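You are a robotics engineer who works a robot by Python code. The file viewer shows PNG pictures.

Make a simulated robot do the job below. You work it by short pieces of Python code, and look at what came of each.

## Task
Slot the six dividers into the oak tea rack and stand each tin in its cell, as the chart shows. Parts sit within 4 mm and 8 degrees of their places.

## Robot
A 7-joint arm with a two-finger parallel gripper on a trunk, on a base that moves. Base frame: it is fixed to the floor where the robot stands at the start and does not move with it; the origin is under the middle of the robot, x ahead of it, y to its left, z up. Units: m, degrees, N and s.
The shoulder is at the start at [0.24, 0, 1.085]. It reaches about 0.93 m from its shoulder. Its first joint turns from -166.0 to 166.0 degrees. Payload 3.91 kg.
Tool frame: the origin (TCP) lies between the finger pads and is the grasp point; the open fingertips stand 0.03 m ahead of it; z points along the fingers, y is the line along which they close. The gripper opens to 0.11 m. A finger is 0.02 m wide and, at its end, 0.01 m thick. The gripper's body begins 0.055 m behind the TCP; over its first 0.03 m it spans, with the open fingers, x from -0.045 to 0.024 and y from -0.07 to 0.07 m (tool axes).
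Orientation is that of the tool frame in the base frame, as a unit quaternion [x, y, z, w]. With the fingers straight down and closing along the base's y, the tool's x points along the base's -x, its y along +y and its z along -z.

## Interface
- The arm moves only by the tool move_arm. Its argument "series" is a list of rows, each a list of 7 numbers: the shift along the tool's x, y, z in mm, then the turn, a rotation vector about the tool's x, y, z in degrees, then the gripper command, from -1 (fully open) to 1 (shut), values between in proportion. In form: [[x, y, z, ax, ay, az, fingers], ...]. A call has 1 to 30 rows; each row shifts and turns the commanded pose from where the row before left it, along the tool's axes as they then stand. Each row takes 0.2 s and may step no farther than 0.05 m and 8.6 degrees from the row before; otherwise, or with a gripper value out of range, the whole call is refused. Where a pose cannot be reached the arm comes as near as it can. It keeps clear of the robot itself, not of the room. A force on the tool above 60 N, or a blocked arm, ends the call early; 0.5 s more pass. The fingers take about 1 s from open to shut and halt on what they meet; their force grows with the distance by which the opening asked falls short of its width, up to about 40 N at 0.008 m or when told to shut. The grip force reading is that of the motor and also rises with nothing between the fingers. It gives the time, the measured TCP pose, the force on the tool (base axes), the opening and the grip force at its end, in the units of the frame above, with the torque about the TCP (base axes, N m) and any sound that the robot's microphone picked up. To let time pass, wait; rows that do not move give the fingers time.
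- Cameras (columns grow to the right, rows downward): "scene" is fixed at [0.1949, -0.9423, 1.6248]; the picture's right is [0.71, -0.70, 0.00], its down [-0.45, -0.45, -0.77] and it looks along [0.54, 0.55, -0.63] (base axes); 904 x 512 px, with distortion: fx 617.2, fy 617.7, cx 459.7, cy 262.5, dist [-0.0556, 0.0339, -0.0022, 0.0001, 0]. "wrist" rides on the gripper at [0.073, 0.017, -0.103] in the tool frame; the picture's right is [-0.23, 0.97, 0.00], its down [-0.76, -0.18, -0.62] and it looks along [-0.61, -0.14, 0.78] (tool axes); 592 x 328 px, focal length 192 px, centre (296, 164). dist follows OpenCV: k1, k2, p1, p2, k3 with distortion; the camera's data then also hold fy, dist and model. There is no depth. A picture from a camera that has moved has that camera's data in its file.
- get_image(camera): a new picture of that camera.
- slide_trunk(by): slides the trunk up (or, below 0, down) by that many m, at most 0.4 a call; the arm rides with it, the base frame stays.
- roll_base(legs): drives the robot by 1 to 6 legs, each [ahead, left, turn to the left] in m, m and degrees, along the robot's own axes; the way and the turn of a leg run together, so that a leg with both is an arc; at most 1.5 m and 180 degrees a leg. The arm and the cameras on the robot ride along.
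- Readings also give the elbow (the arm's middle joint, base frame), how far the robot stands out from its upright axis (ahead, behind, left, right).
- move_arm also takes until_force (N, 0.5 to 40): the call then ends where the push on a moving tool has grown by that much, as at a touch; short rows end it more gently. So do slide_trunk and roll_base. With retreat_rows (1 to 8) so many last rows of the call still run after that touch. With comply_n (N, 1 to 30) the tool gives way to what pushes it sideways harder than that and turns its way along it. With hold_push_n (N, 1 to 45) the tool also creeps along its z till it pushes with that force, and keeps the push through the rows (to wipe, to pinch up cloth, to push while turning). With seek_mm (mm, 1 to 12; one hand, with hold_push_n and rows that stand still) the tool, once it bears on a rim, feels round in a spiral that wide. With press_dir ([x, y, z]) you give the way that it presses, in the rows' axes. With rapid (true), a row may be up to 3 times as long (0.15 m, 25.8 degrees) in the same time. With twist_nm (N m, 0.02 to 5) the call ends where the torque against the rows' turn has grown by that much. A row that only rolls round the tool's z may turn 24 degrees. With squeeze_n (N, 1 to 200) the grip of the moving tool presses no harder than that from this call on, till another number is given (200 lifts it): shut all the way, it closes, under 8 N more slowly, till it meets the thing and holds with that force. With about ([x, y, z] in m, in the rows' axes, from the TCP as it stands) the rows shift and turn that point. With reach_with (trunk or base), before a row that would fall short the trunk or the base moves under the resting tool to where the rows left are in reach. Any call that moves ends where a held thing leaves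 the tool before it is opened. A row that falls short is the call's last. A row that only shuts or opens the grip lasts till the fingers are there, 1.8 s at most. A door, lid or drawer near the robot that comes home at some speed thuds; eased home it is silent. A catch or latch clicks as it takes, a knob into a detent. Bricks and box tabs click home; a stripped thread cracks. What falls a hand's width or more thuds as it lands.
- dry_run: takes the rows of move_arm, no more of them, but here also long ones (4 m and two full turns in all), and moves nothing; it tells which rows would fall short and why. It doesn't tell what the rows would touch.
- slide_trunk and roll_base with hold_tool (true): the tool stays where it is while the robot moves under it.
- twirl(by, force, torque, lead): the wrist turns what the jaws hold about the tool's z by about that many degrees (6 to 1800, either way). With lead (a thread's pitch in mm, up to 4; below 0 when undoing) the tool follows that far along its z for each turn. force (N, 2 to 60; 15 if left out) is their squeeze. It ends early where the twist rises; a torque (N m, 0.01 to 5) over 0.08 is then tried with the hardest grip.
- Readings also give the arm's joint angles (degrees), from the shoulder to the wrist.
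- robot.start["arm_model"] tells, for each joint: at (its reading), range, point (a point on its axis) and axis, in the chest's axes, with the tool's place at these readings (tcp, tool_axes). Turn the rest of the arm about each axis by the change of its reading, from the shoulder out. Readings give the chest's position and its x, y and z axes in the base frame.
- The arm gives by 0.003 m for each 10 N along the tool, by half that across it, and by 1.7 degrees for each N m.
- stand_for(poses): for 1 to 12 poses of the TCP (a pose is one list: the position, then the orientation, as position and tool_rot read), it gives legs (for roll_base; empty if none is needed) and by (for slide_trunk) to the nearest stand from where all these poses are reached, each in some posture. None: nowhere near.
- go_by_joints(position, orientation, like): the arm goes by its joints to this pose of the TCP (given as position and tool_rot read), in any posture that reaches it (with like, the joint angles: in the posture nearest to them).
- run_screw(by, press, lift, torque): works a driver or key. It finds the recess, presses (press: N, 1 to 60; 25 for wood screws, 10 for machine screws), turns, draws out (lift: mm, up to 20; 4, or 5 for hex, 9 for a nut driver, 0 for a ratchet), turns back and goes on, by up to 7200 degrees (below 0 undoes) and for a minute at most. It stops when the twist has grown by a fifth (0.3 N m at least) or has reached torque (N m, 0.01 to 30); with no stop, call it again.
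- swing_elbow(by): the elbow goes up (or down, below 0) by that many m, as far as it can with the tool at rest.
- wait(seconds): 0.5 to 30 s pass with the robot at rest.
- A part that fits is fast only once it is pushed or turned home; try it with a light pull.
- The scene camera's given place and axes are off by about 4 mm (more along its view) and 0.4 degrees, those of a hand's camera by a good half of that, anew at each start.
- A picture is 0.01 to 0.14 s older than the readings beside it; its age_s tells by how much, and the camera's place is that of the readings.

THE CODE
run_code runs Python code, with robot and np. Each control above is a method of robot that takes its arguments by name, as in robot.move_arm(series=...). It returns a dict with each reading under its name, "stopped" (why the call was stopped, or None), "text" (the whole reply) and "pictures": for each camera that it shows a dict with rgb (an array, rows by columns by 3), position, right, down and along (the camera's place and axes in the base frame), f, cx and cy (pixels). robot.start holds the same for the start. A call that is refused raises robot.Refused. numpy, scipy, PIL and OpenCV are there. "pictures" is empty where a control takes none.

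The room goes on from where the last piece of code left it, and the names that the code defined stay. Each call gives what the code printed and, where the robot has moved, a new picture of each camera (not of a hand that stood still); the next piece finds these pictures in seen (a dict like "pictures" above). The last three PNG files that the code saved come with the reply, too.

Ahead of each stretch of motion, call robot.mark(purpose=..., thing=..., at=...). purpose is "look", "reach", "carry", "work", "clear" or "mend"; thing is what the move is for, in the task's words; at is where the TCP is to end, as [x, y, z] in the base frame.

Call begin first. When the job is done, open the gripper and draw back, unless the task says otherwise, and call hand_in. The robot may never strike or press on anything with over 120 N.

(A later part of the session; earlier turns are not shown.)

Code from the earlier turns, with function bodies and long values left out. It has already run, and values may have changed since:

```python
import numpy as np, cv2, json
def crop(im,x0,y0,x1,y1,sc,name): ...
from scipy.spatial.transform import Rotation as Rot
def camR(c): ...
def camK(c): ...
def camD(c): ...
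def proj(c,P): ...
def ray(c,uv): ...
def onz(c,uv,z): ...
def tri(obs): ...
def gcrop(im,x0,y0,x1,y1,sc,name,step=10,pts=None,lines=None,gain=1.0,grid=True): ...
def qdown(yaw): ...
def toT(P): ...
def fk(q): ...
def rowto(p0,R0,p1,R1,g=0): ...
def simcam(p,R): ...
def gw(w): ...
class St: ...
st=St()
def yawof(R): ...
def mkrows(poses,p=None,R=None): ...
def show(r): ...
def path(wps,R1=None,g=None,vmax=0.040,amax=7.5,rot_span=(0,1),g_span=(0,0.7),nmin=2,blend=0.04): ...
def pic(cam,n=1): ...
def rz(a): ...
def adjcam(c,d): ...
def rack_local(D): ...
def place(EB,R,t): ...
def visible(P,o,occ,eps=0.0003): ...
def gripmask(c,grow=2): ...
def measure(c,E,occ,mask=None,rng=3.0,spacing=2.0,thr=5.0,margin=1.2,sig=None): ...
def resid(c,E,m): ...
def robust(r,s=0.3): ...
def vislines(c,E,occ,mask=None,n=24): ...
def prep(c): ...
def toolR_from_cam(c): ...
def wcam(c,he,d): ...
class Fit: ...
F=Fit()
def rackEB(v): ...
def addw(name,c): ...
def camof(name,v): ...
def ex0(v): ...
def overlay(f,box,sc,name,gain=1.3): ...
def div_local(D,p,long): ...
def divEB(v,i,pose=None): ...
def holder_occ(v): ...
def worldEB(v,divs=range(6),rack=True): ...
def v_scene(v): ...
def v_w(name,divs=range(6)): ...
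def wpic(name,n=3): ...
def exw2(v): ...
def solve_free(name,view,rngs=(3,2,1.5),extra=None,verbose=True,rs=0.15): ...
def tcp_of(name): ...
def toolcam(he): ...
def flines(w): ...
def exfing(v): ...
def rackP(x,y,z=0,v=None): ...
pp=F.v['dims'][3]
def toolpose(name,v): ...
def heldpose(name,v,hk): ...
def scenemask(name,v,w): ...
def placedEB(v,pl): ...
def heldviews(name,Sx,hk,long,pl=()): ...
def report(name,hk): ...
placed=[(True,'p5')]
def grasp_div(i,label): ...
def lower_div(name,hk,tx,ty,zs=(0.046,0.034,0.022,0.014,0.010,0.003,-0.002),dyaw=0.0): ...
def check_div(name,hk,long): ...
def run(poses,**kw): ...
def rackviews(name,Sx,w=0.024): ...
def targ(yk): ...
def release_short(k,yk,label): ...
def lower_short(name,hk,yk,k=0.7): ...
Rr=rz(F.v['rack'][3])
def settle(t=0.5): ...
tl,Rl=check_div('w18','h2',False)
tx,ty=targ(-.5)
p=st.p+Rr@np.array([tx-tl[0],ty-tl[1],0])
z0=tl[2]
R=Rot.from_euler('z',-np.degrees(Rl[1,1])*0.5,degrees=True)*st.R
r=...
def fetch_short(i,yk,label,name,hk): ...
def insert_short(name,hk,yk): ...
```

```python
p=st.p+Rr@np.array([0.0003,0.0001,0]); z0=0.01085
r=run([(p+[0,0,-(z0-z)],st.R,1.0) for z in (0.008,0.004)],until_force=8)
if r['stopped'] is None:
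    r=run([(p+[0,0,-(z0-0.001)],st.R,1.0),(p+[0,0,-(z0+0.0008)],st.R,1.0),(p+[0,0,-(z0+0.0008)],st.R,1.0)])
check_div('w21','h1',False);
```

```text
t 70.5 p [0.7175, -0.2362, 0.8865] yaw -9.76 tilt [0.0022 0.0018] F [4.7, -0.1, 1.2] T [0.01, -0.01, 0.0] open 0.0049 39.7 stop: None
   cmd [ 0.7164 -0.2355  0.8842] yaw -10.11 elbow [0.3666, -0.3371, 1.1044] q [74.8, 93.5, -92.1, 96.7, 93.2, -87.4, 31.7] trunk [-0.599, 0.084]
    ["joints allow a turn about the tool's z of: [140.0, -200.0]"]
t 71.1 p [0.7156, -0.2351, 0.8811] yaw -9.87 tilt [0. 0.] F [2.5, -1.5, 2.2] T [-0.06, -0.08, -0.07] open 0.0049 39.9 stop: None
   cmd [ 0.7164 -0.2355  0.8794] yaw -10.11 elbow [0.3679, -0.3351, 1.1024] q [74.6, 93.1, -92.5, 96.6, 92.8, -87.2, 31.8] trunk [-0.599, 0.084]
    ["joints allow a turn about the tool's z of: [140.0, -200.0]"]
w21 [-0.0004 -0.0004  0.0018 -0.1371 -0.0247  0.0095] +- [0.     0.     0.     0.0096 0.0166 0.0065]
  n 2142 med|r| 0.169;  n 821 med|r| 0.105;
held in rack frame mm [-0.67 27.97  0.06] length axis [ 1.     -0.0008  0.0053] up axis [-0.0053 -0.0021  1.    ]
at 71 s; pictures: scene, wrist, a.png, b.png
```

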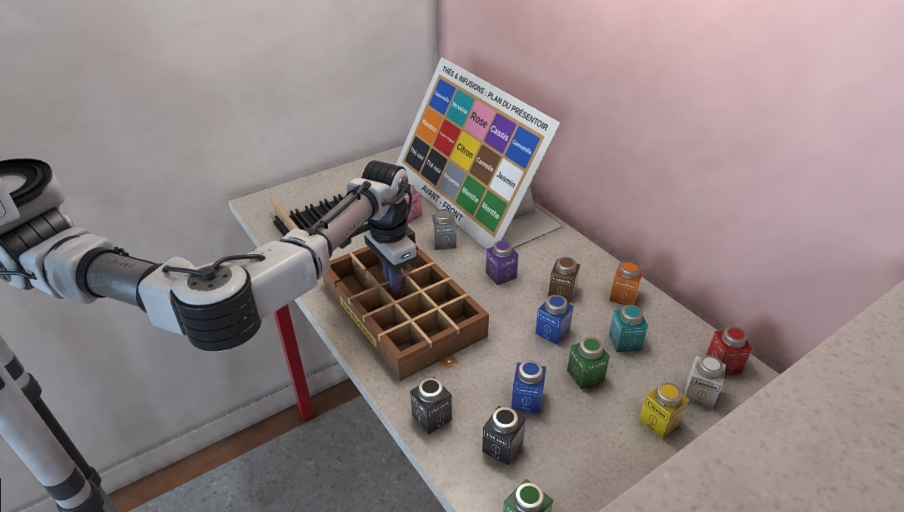

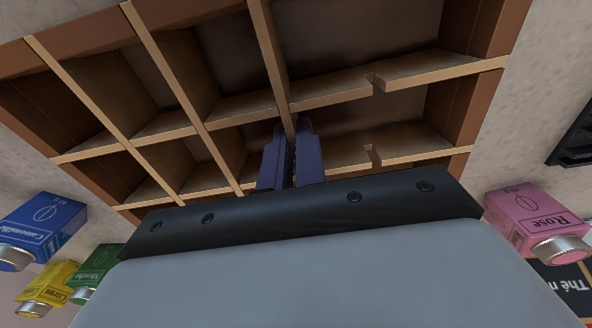

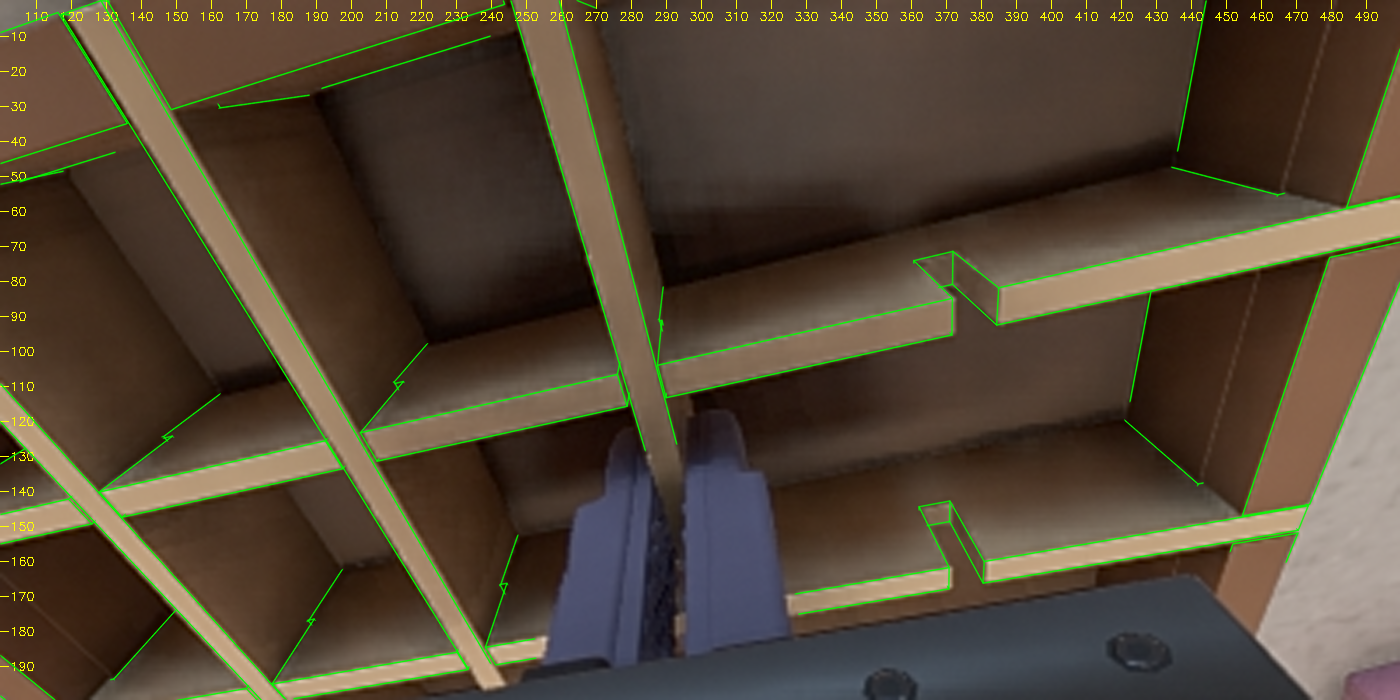

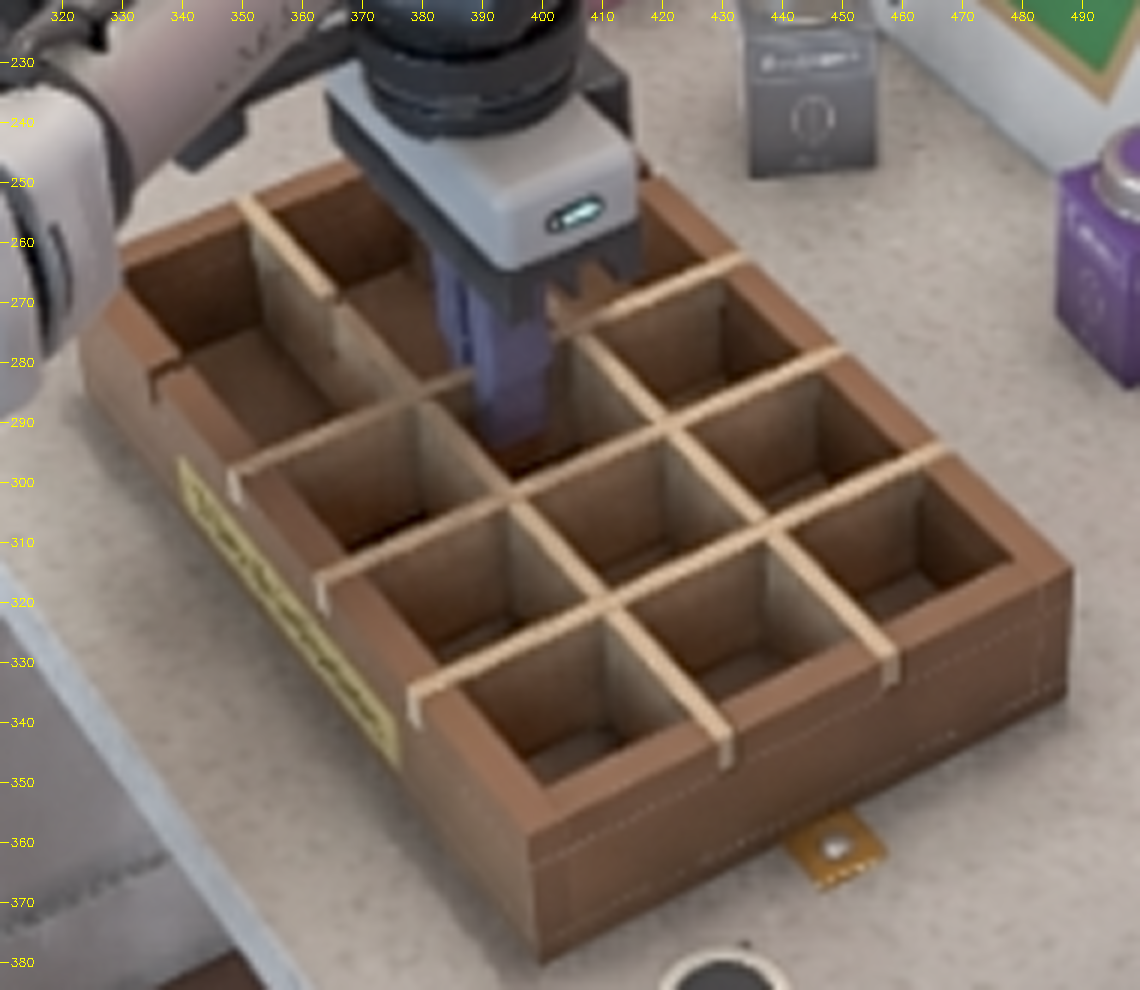

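```python
release_short('p1',0.5,"third short divider")
fw,fs=fetch_short(0,1.5,"fourth short divider",'w22','h0')
```

```text
t 71.9 p [0.7157, -0.236, 0.8789] yaw -9.87 tilt [-0.0081 -0.0013] F [-0.2, 0.1, -1.1] T [0.0, 0.0, -0.01] open 0.024 0.0 stop: None
   cmd [ 0.7164 -0.2355  0.8794] yaw -10.11 elbow [0.3723, -0.3355, 1.101] q [74.5, 93.0, -92.6, 96.5, 92.8, -87.4, 31.7] trunk [-0.599, 0.084]
    ['mean force: [0.97, -0.78, 0.49]', "joints allow a turn about the tool's z of: [140.0, -200.0]"]
t 77.0 p [0.6911, 0.0893, 0.8779] yaw 80.18 tilt [0. 0.] F [0.3, -0.5, -0.1] T [-0.01, -0.03, 0.0] open 0.0055 39.5 stop: None
   cmd [0.6929 0.0904 0.8782] yaw 79.90 elbow [0.5205, -0.2296, 1.0966] q [44.8, 92.1, -91.4, 112.2, 91.4, -87.9, -12.7] trunk [-0.599, 0.084]
    ['mean force: [0.16, -0.04, 0.11]', "joints allow a turn about the tool's z of: [180.0, -160.0]"]
t 81.2 p [0.7258, -0.1822, 0.9331] yaw -9.76 tilt [-0.0058  0.0025] F [0.3, 0.5, -0.1] T [0.02, -0.01, -0.01] open 0.0054 39.5 stop: None
   cmd [ 0.7258 -0.182   0.9339] yaw -10.05 elbow [0.3959, -0.3237, 1.1293] q [70.2, 97.6, -88.3, 98.6, 98.0, -90.6, 38.2] trunk [-0.599, 0.084]
    ["joints allow a turn about the tool's z of: [140.0, -210.0]"]
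held in rack frame mm [ 0.02 82.68 51.68] length axis [ 1.      0.0036 -0.001 ] up axis [ 0.001  -0.0061  1.    ]
w22 [-0.0002 -0.0002  0.001   0.0631  0.1284 -0.0585] +- [0.0001 0.0001 0.0001 0.0181 0.0225 0.014 ]
h0 [ 0.0004 -0.0001  0.0089 -0.1867 -0.2409  0.1574] +- [0.0001 0.0001 0.0001 0.0612 0.1245 0.058 ]
p4 [-0.0281  0.0001  0.0002 -0.0586] +- [0.     0.0001 0.0001 0.0186]
p5 [ 0.0275  0.0001  0.0001 -0.0944] +- [0.0001 0.0001 0.0002 0.025 ]
p1 [ -0.0006   0.0278   0.0004 -90.0858] +- [0.0001 0.0001 0.0001 0.0392]
  n 2241 med|r| 0.130;  n 1117 med|r| 0.099;
held in rack frame mm [ 0.05 82.63 51.72] length axis [ 1.      0.003  -0.0006] up axis [ 0.0006 -0.0067  1.    ]
(np.float64(-0.00026443092045605465), np.float64(0.08314485775287817))
at 82 s; pictures: scene, wrist, a.png, b.png
```

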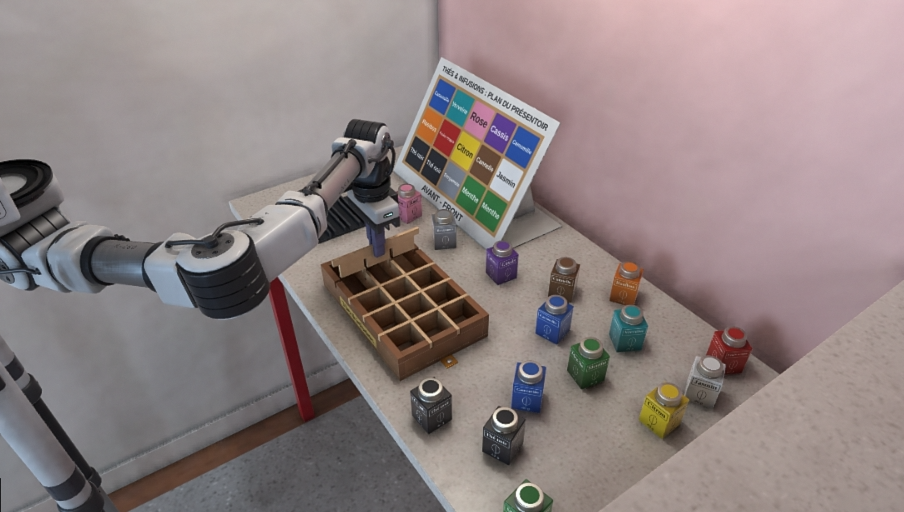

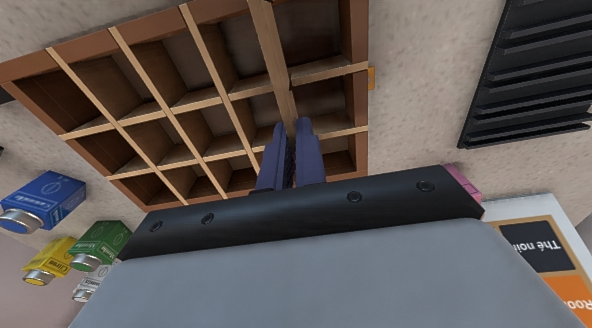

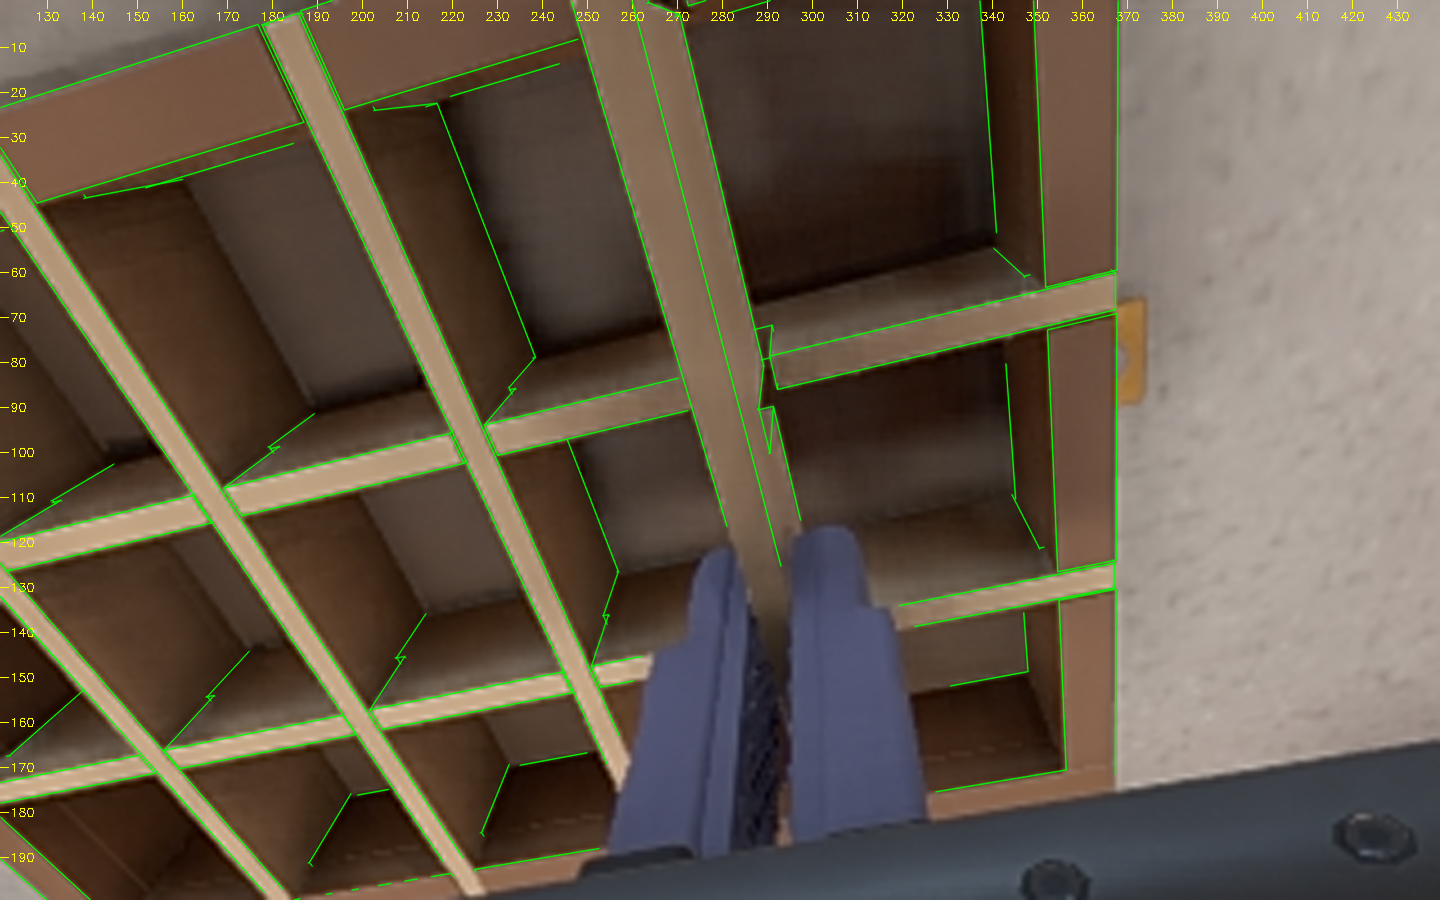

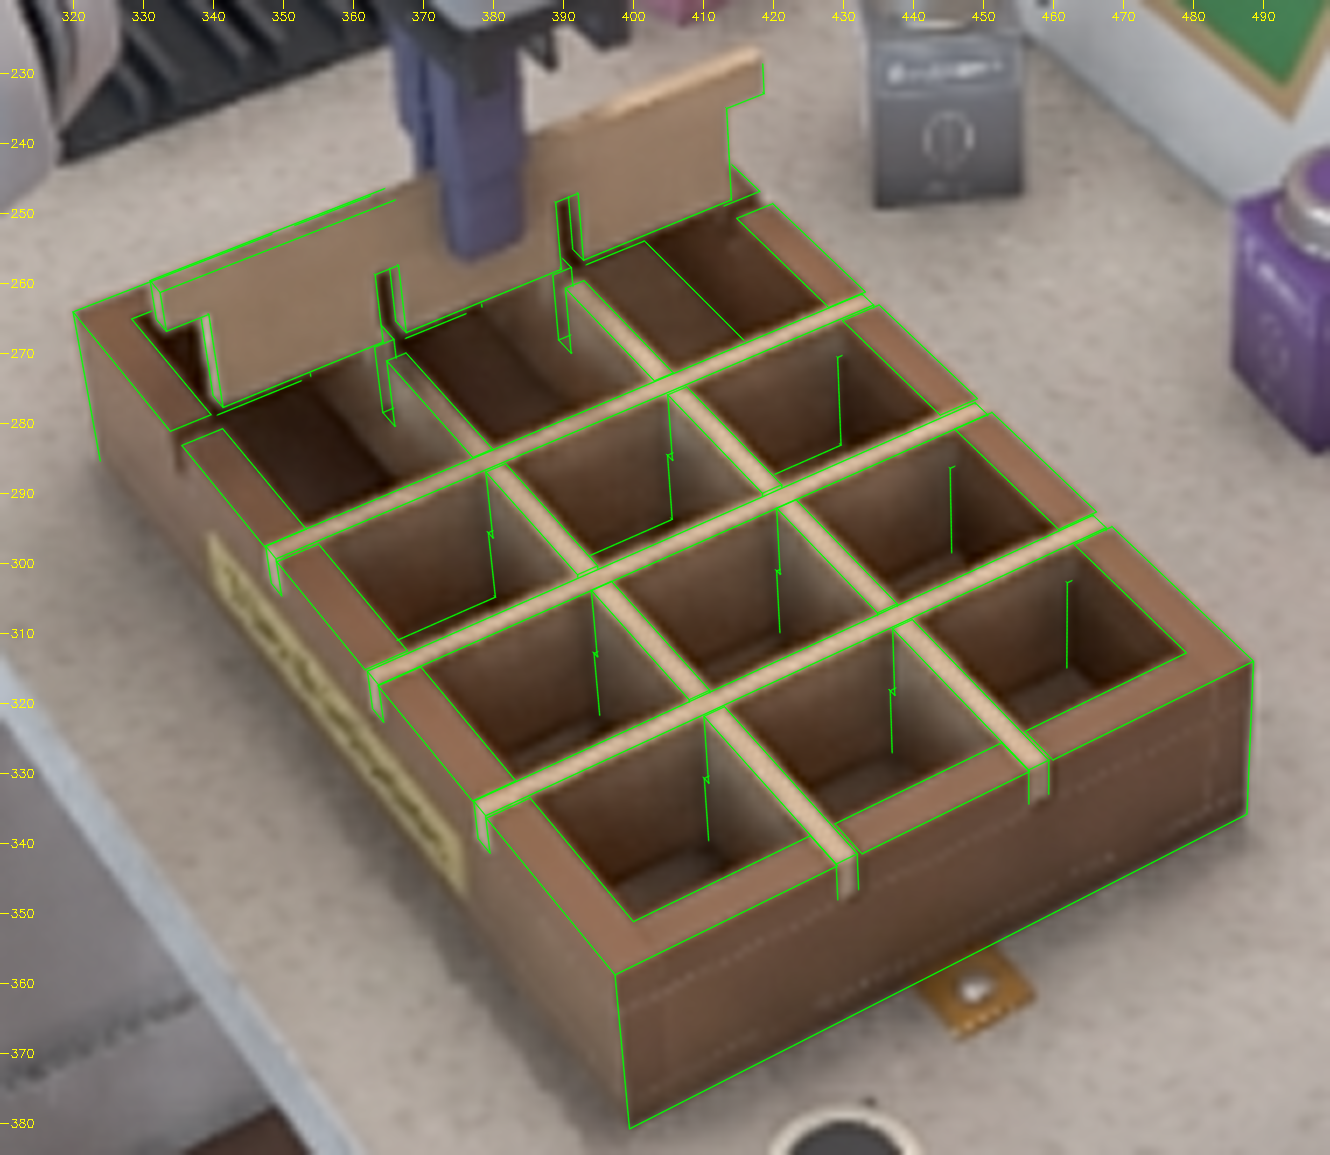

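```python
def insert_short(name,hk,yk):
    tl,Rl=report(name,hk); tx,ty=targ(yk); tx+=0.0003; mid=tl-Rl[:,2]*0.025
    p=st.p+Rr@np.array([tx-mid[0],(ty-mid[1])*0.7,0]); z0=tl[2]; R=Rot.from_euler('z',-0.1,degrees=True)*st.R
    r=run([(p+[0,0,-0.002],R,1.0)]+[(p+[0,0,-(z0-z)],R,1.0) for z in (0.043,0.034,0.026)],until_force=5)
    if r['stopped']: check_div(name+'b',hk,False); return False
    settle()
    tl,Rl=check_div(name+'b',hk,False); mid=tl-Rl[:,2]*0.02
    e=np.array([tx-mid[0],ty-mid[1],0]); print('error mm',e*1000)
    p=st.p+Rr@e*0.75; z0=tl[2]
    R=Rot.from_euler('z',-np.degrees(Rl[1,1])*0.5,degrees=True)*st.R
    r=run([(p+[0,0,-0.0005],R,1.0),(p+[0,0,-0.002],R,1.0)]+[(p+[0,0,-(z0-z)],R,1.0) for z in (0.020,0.015,0.010,0.004)],until_force=7)
    ok=r['stopped'] is None
    if ok: r=run([(p+[0,0,-(z0-0.001)],R,1.0),(p+[0,0,-(z0+0.001)],R,1.0),(p+[0,0,-(z0+0.001)],R,1.0)])
    tl,Rl=check_div(name+'c',hk,False)
    return ok and tl[2]<0.0015
print(insert_short('w22','h0',1.5))
```

```text
held in rack frame mm [ 0.05 82.63 51.72] length axis [ 1.      0.003  -0.0006] up axis [ 0.0006 -0.0067  1.    ]
t 83.2 p [0.7259, -0.1824, 0.9081] yaw -9.76 tilt [-0.0038  0.0023] F [0.8, 0.1, -0.1] T [-0.03, -0.04, 0.0] open 0.0054 39.8 stop: None
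   cmd [ 0.7259 -0.1817  0.9081] yaw -10.15 elbow [0.3958, -0.3232, 1.1204] q [70.3, 96.0, -90.8, 99.2, 96.0, -88.3, 38.5] trunk [-0.599, 0.084]
    ["joints allow a turn about the tool's z of: [140.0, -210.0]"]
w22b [-0.     -0.001   0.0008  0.0778  0.0367  0.0337] +- [0.0001 0.     0.     0.0112 0.0184 0.008 ]
  n 2274 med|r| 0.150;  n 1101 med|r| 0.094;
held in rack frame mm [-0.55 82.52 26.19] length axis [1.     0.0025 0.0019] up axis [-0.0019 -0.0056  1.    ]
error mm [0.5427 0.5172 0.    ]
t 85.2 p [0.7261, -0.1813, 0.9045] yaw -10.21 tilt [-0.0038  0.0023] F [0.3, -0.4, 1.0] T [0.01, -0.01, 0.04] open 0.0054 39.8 stop: stopped in row 5: the force on the tool changed by as much as was asked; the commanded pose now lies on the row's line, as far along as the tool got
   cmd [ 0.7264 -0.1814  0.9045] yaw -10.22 elbow [0.3952, -0.3272, 1.1155] q [70.3, 95.4, -90.9, 99.2, 95.4, -88.3, 39.0] trunk [-0.599, 0.083]
    ["joints allow a turn about the tool's z of: [130.0, -210.0]", "stopped in row 5: the force on the tool changed by as much as was asked; the commanded pose now lies on the row's line, as far along as the tool got"]
w22c [-0.0003 -0.0008  0.0017  0.0131  0.0722 -0.0071] +- [0.0001 0.     0.     0.0107 0.0181 0.0079]
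  n 2276 med|r| 0.143;  n 1080 med|r| 0.094;
held in rack frame mm [-0.4  82.25 22.47] length axis [ 1.     -0.0058  0.002 ] up axis [-0.002  -0.0053  1.    ]
False
at 85 s; pictures: scene, wrist, a.png, b.png
```

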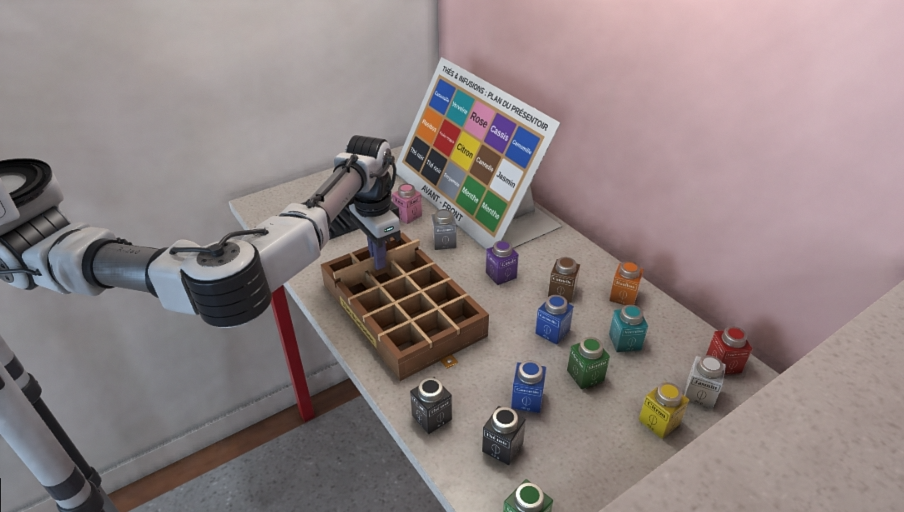

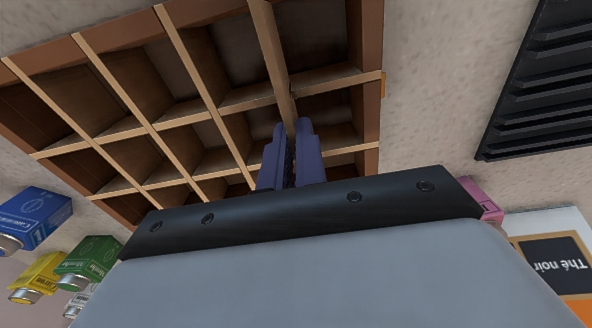

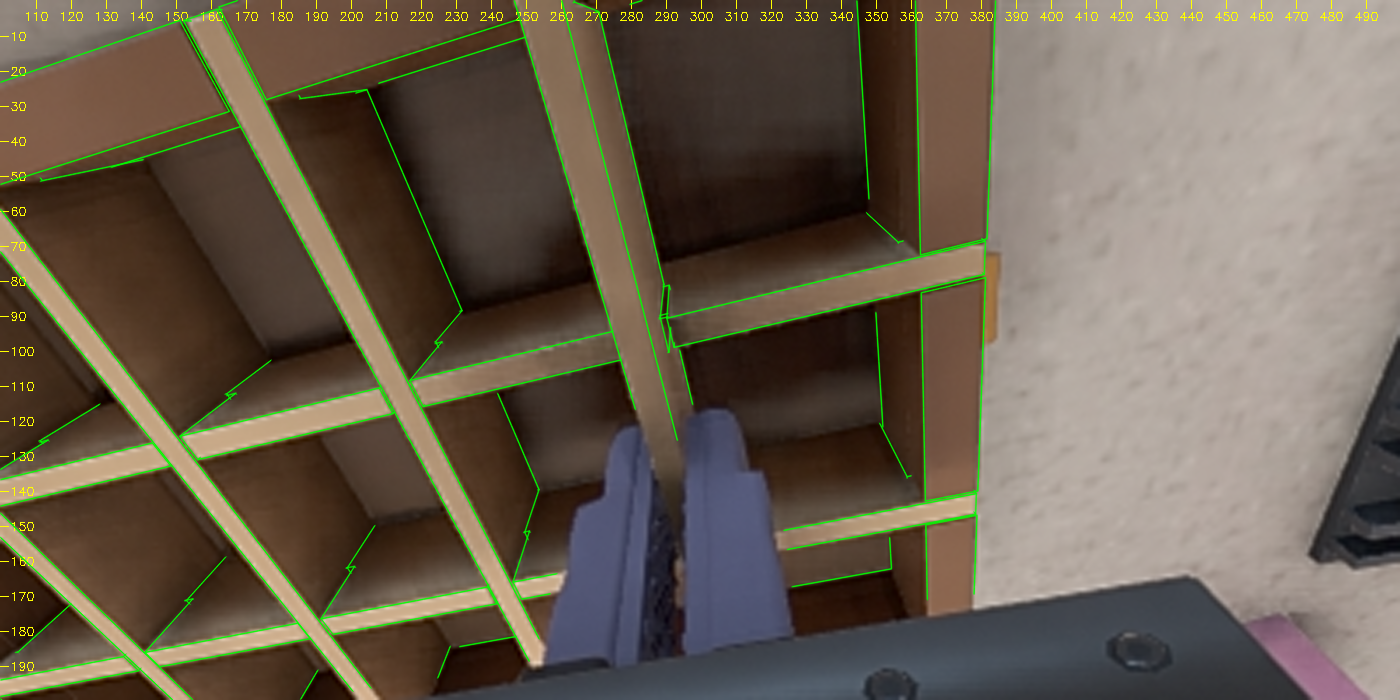

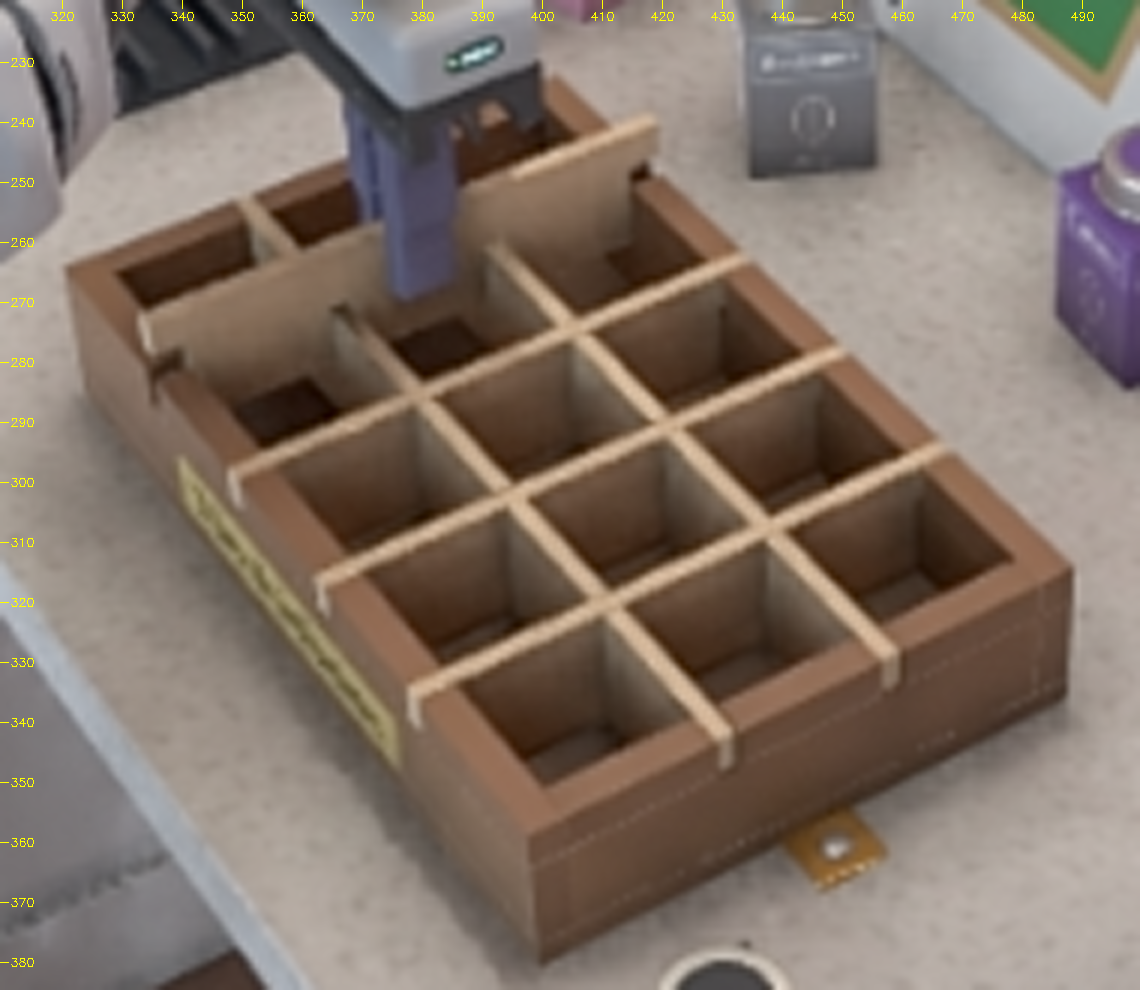

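```python
p=st.p.copy(); z0=0.0225; R=Rot.from_euler('z',0.12,degrees=True)*st.R
ps=[(p+Rr@np.array([0,dy,dz])*1e-3,R,1.0) for dy,dz in[(0.3,-0.5),(0.6,-0.8),(0.9,-0.9),(1.2,-1.0),(1.2,-1.1),(1.1,-2.5)]]
p=p+Rr@np.array([0,0.001,0])
r=run(ps+[(p+[0,0,-(z0-z)],R,1.0) for z in (0.015,0.010,0.004)],until_force=8)
if r['stopped'] is None: r=run([(p+[0,0,-(z0-0.001)],R,1.0),(p+[0,0,-(z0+0.001)],R,1.0),(p+[0,0,-(z0+0.001)],R,1.0)])
check_div('w23','h0',False);
```

```text
t 87.3 p [0.7244, -0.1812, 0.9038] yaw -10.21 tilt [-0.0056  0.0045] F [0.2, -0.6, -0.2] T [0.0, -0.02, 0.04] open 0.0054 40.0 stop: stopped in row 8: the force on the tool changed by as much as was asked; the commanded pose now lies on the row's line, as far along as the tool got
   cmd [ 0.7265 -0.1805  0.9038] yaw -10.10 elbow [0.3958, -0.3258, 1.1153] q [70.2, 95.1, -90.8, 99.2, 95.2, -88.6, 39.0] trunk [-0.599, 0.083]
    ["joints allow a turn about the tool's z of: [130.0, -210.0]", "stopped in row 8: the force on the tool changed by as much as was asked; the commanded pose now lies on the row's line, as far along as the tool got"]
w23 [-0.0011 -0.0004  0.0006  0.039   0.0624 -0.0634] +- [0.0001 0.     0.     0.0106 0.0182 0.0079]
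  n 2256 med|r| 0.147;  n 1081 med|r| 0.091;
held in rack frame mm [-0.57 82.97 21.79] length axis [ 1.     -0.0056 -0.0005] up axis [ 0.0005 -0.0055  1.    ]
at 87 s; pictures: scene, wrist, a.png, b.png
```

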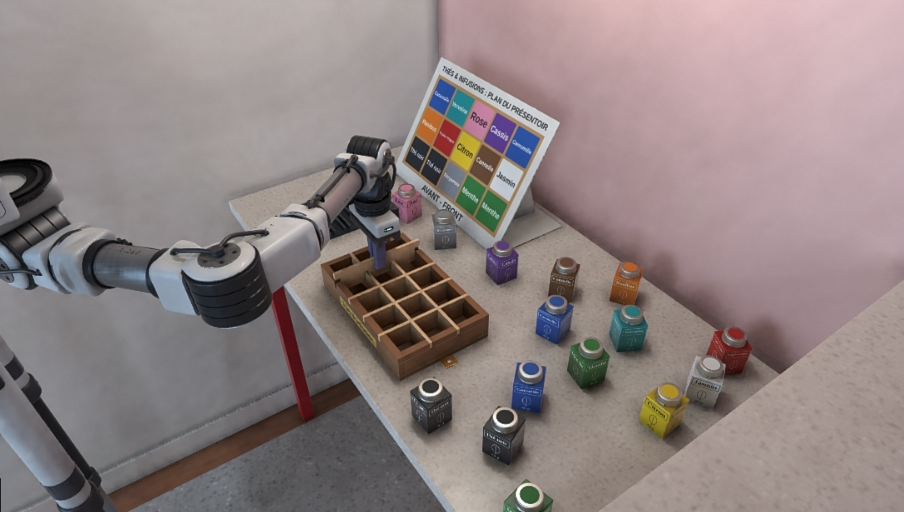

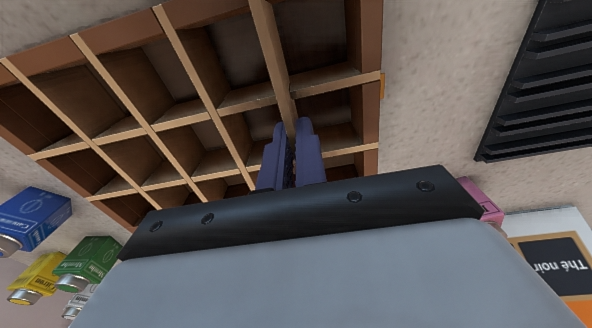

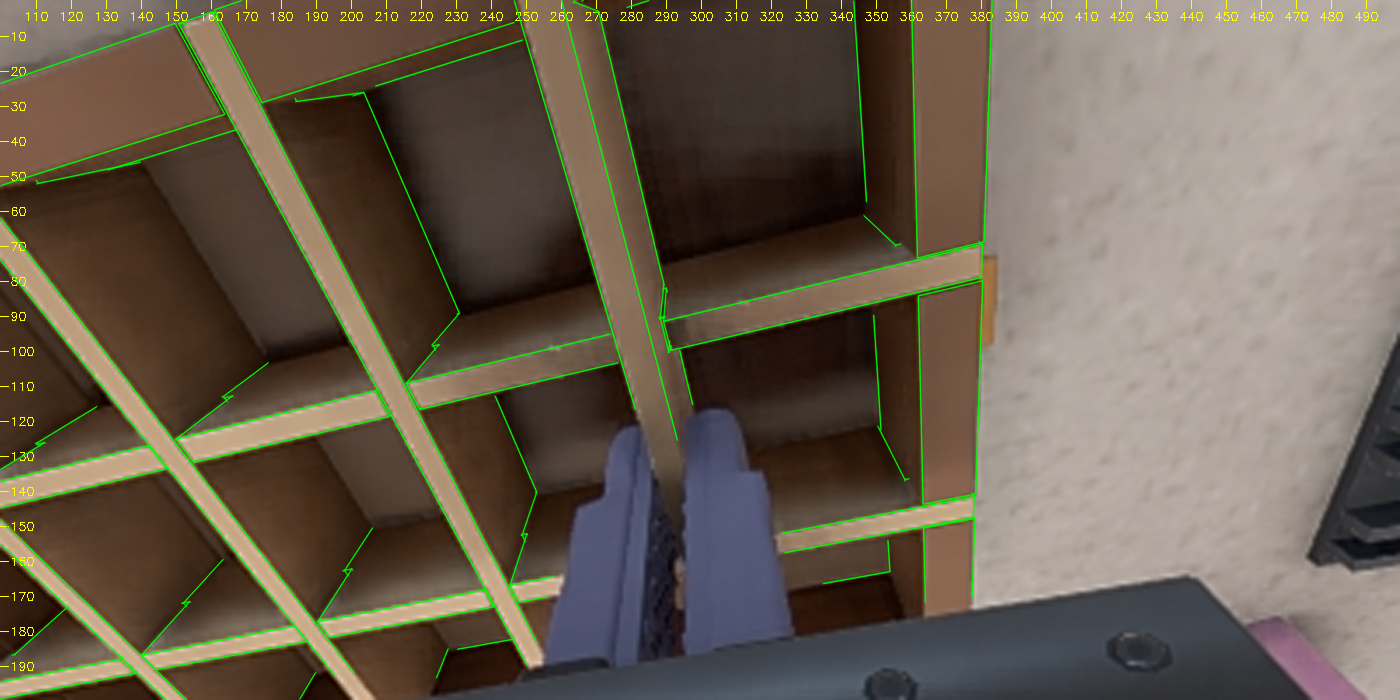

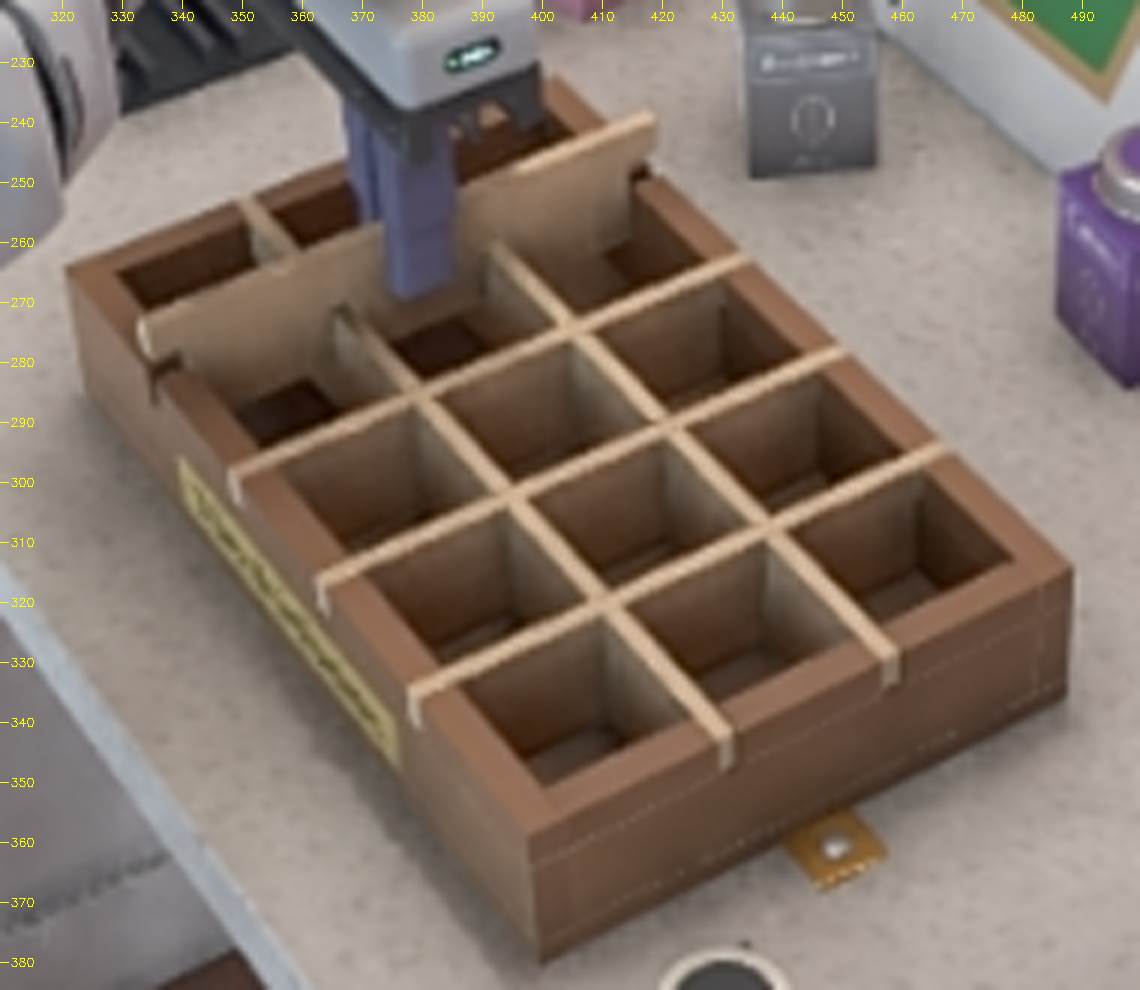

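```python
p=st.p.copy(); z0=0.0218; R=Rot.from_euler('z',0.15,degrees=True)*st.R
ps=[(p+Rr@np.array([dx,0,dz])*1e-3,R,1.0) for dx,dz in[(0.35,0),(0.7,-0.3),(1.0,-0.6),(1.1,-0.9),(1.1,-1.2),(1.1,-2.2),(1.0,-3.5)]]
p=p+Rr@np.array([0.001,0,0])
r=run(ps+[(p+[0,0,-(z0-z)],R,1.0) for z in (0.015,0.010,0.004)],until_force=8)
if r['stopped'] is None: r=run([(p+[0,0,-(z0-0.001)],R,1.0),(p+[0,0,-(z0+0.001)],R,1.0),(p+[0,0,-(z0+0.001)],R,1.0)])
check_div('w24','h0',False);
```

```text
t 89.7 p [0.7263, -0.1818, 0.8867] yaw -9.76 tilt [-0.006   0.0005] F [-0.5, -0.5, 0.1] T [-0.01, 0.05, -0.09] open 0.0054 40.1 stop: None
   cmd [ 0.7275 -0.1806  0.886 ] yaw -9.95 elbow [0.3937, -0.3261, 1.1047] q [70.1, 93.7, -92.0, 99.3, 93.6, -87.6, 38.8] trunk [-0.599, 0.083]
    ["joints allow a turn about the tool's z of: [130.0, -210.0]"]
t 90.4 p [0.7265, -0.1816, 0.8843] yaw -9.87 tilt [-0.0078  0.0027] F [1.0, -1.0, 1.8] T [-0.01, 0.17, -0.05] open 0.0054 39.9 stop: None
   cmd [ 0.7275 -0.1806  0.881 ] yaw -9.95 elbow [0.3973, -0.3252, 1.1036] q [70.0, 93.3, -92.3, 99.0, 93.3, -87.6, 38.7] trunk [-0.599, 0.083]
    ["joints allow a turn about the tool's z of: [130.0, -210.0]"]
w24 [-0.0001 -0.0014  0.0003  0.0662  0.019   0.1098] +- [0.0001 0.     0.     0.0092 0.0181 0.0073]
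  n 2249 med|r| 0.150;  n 1039 med|r| 0.107;
held in rack frame mm [-0.3  83.19  0.86] length axis [ 1.      0.0034 -0.0028] up axis [ 0.0028 -0.0061  1.    ]
at 90 s; pictures: scene, wrist, a.png, b.png
```

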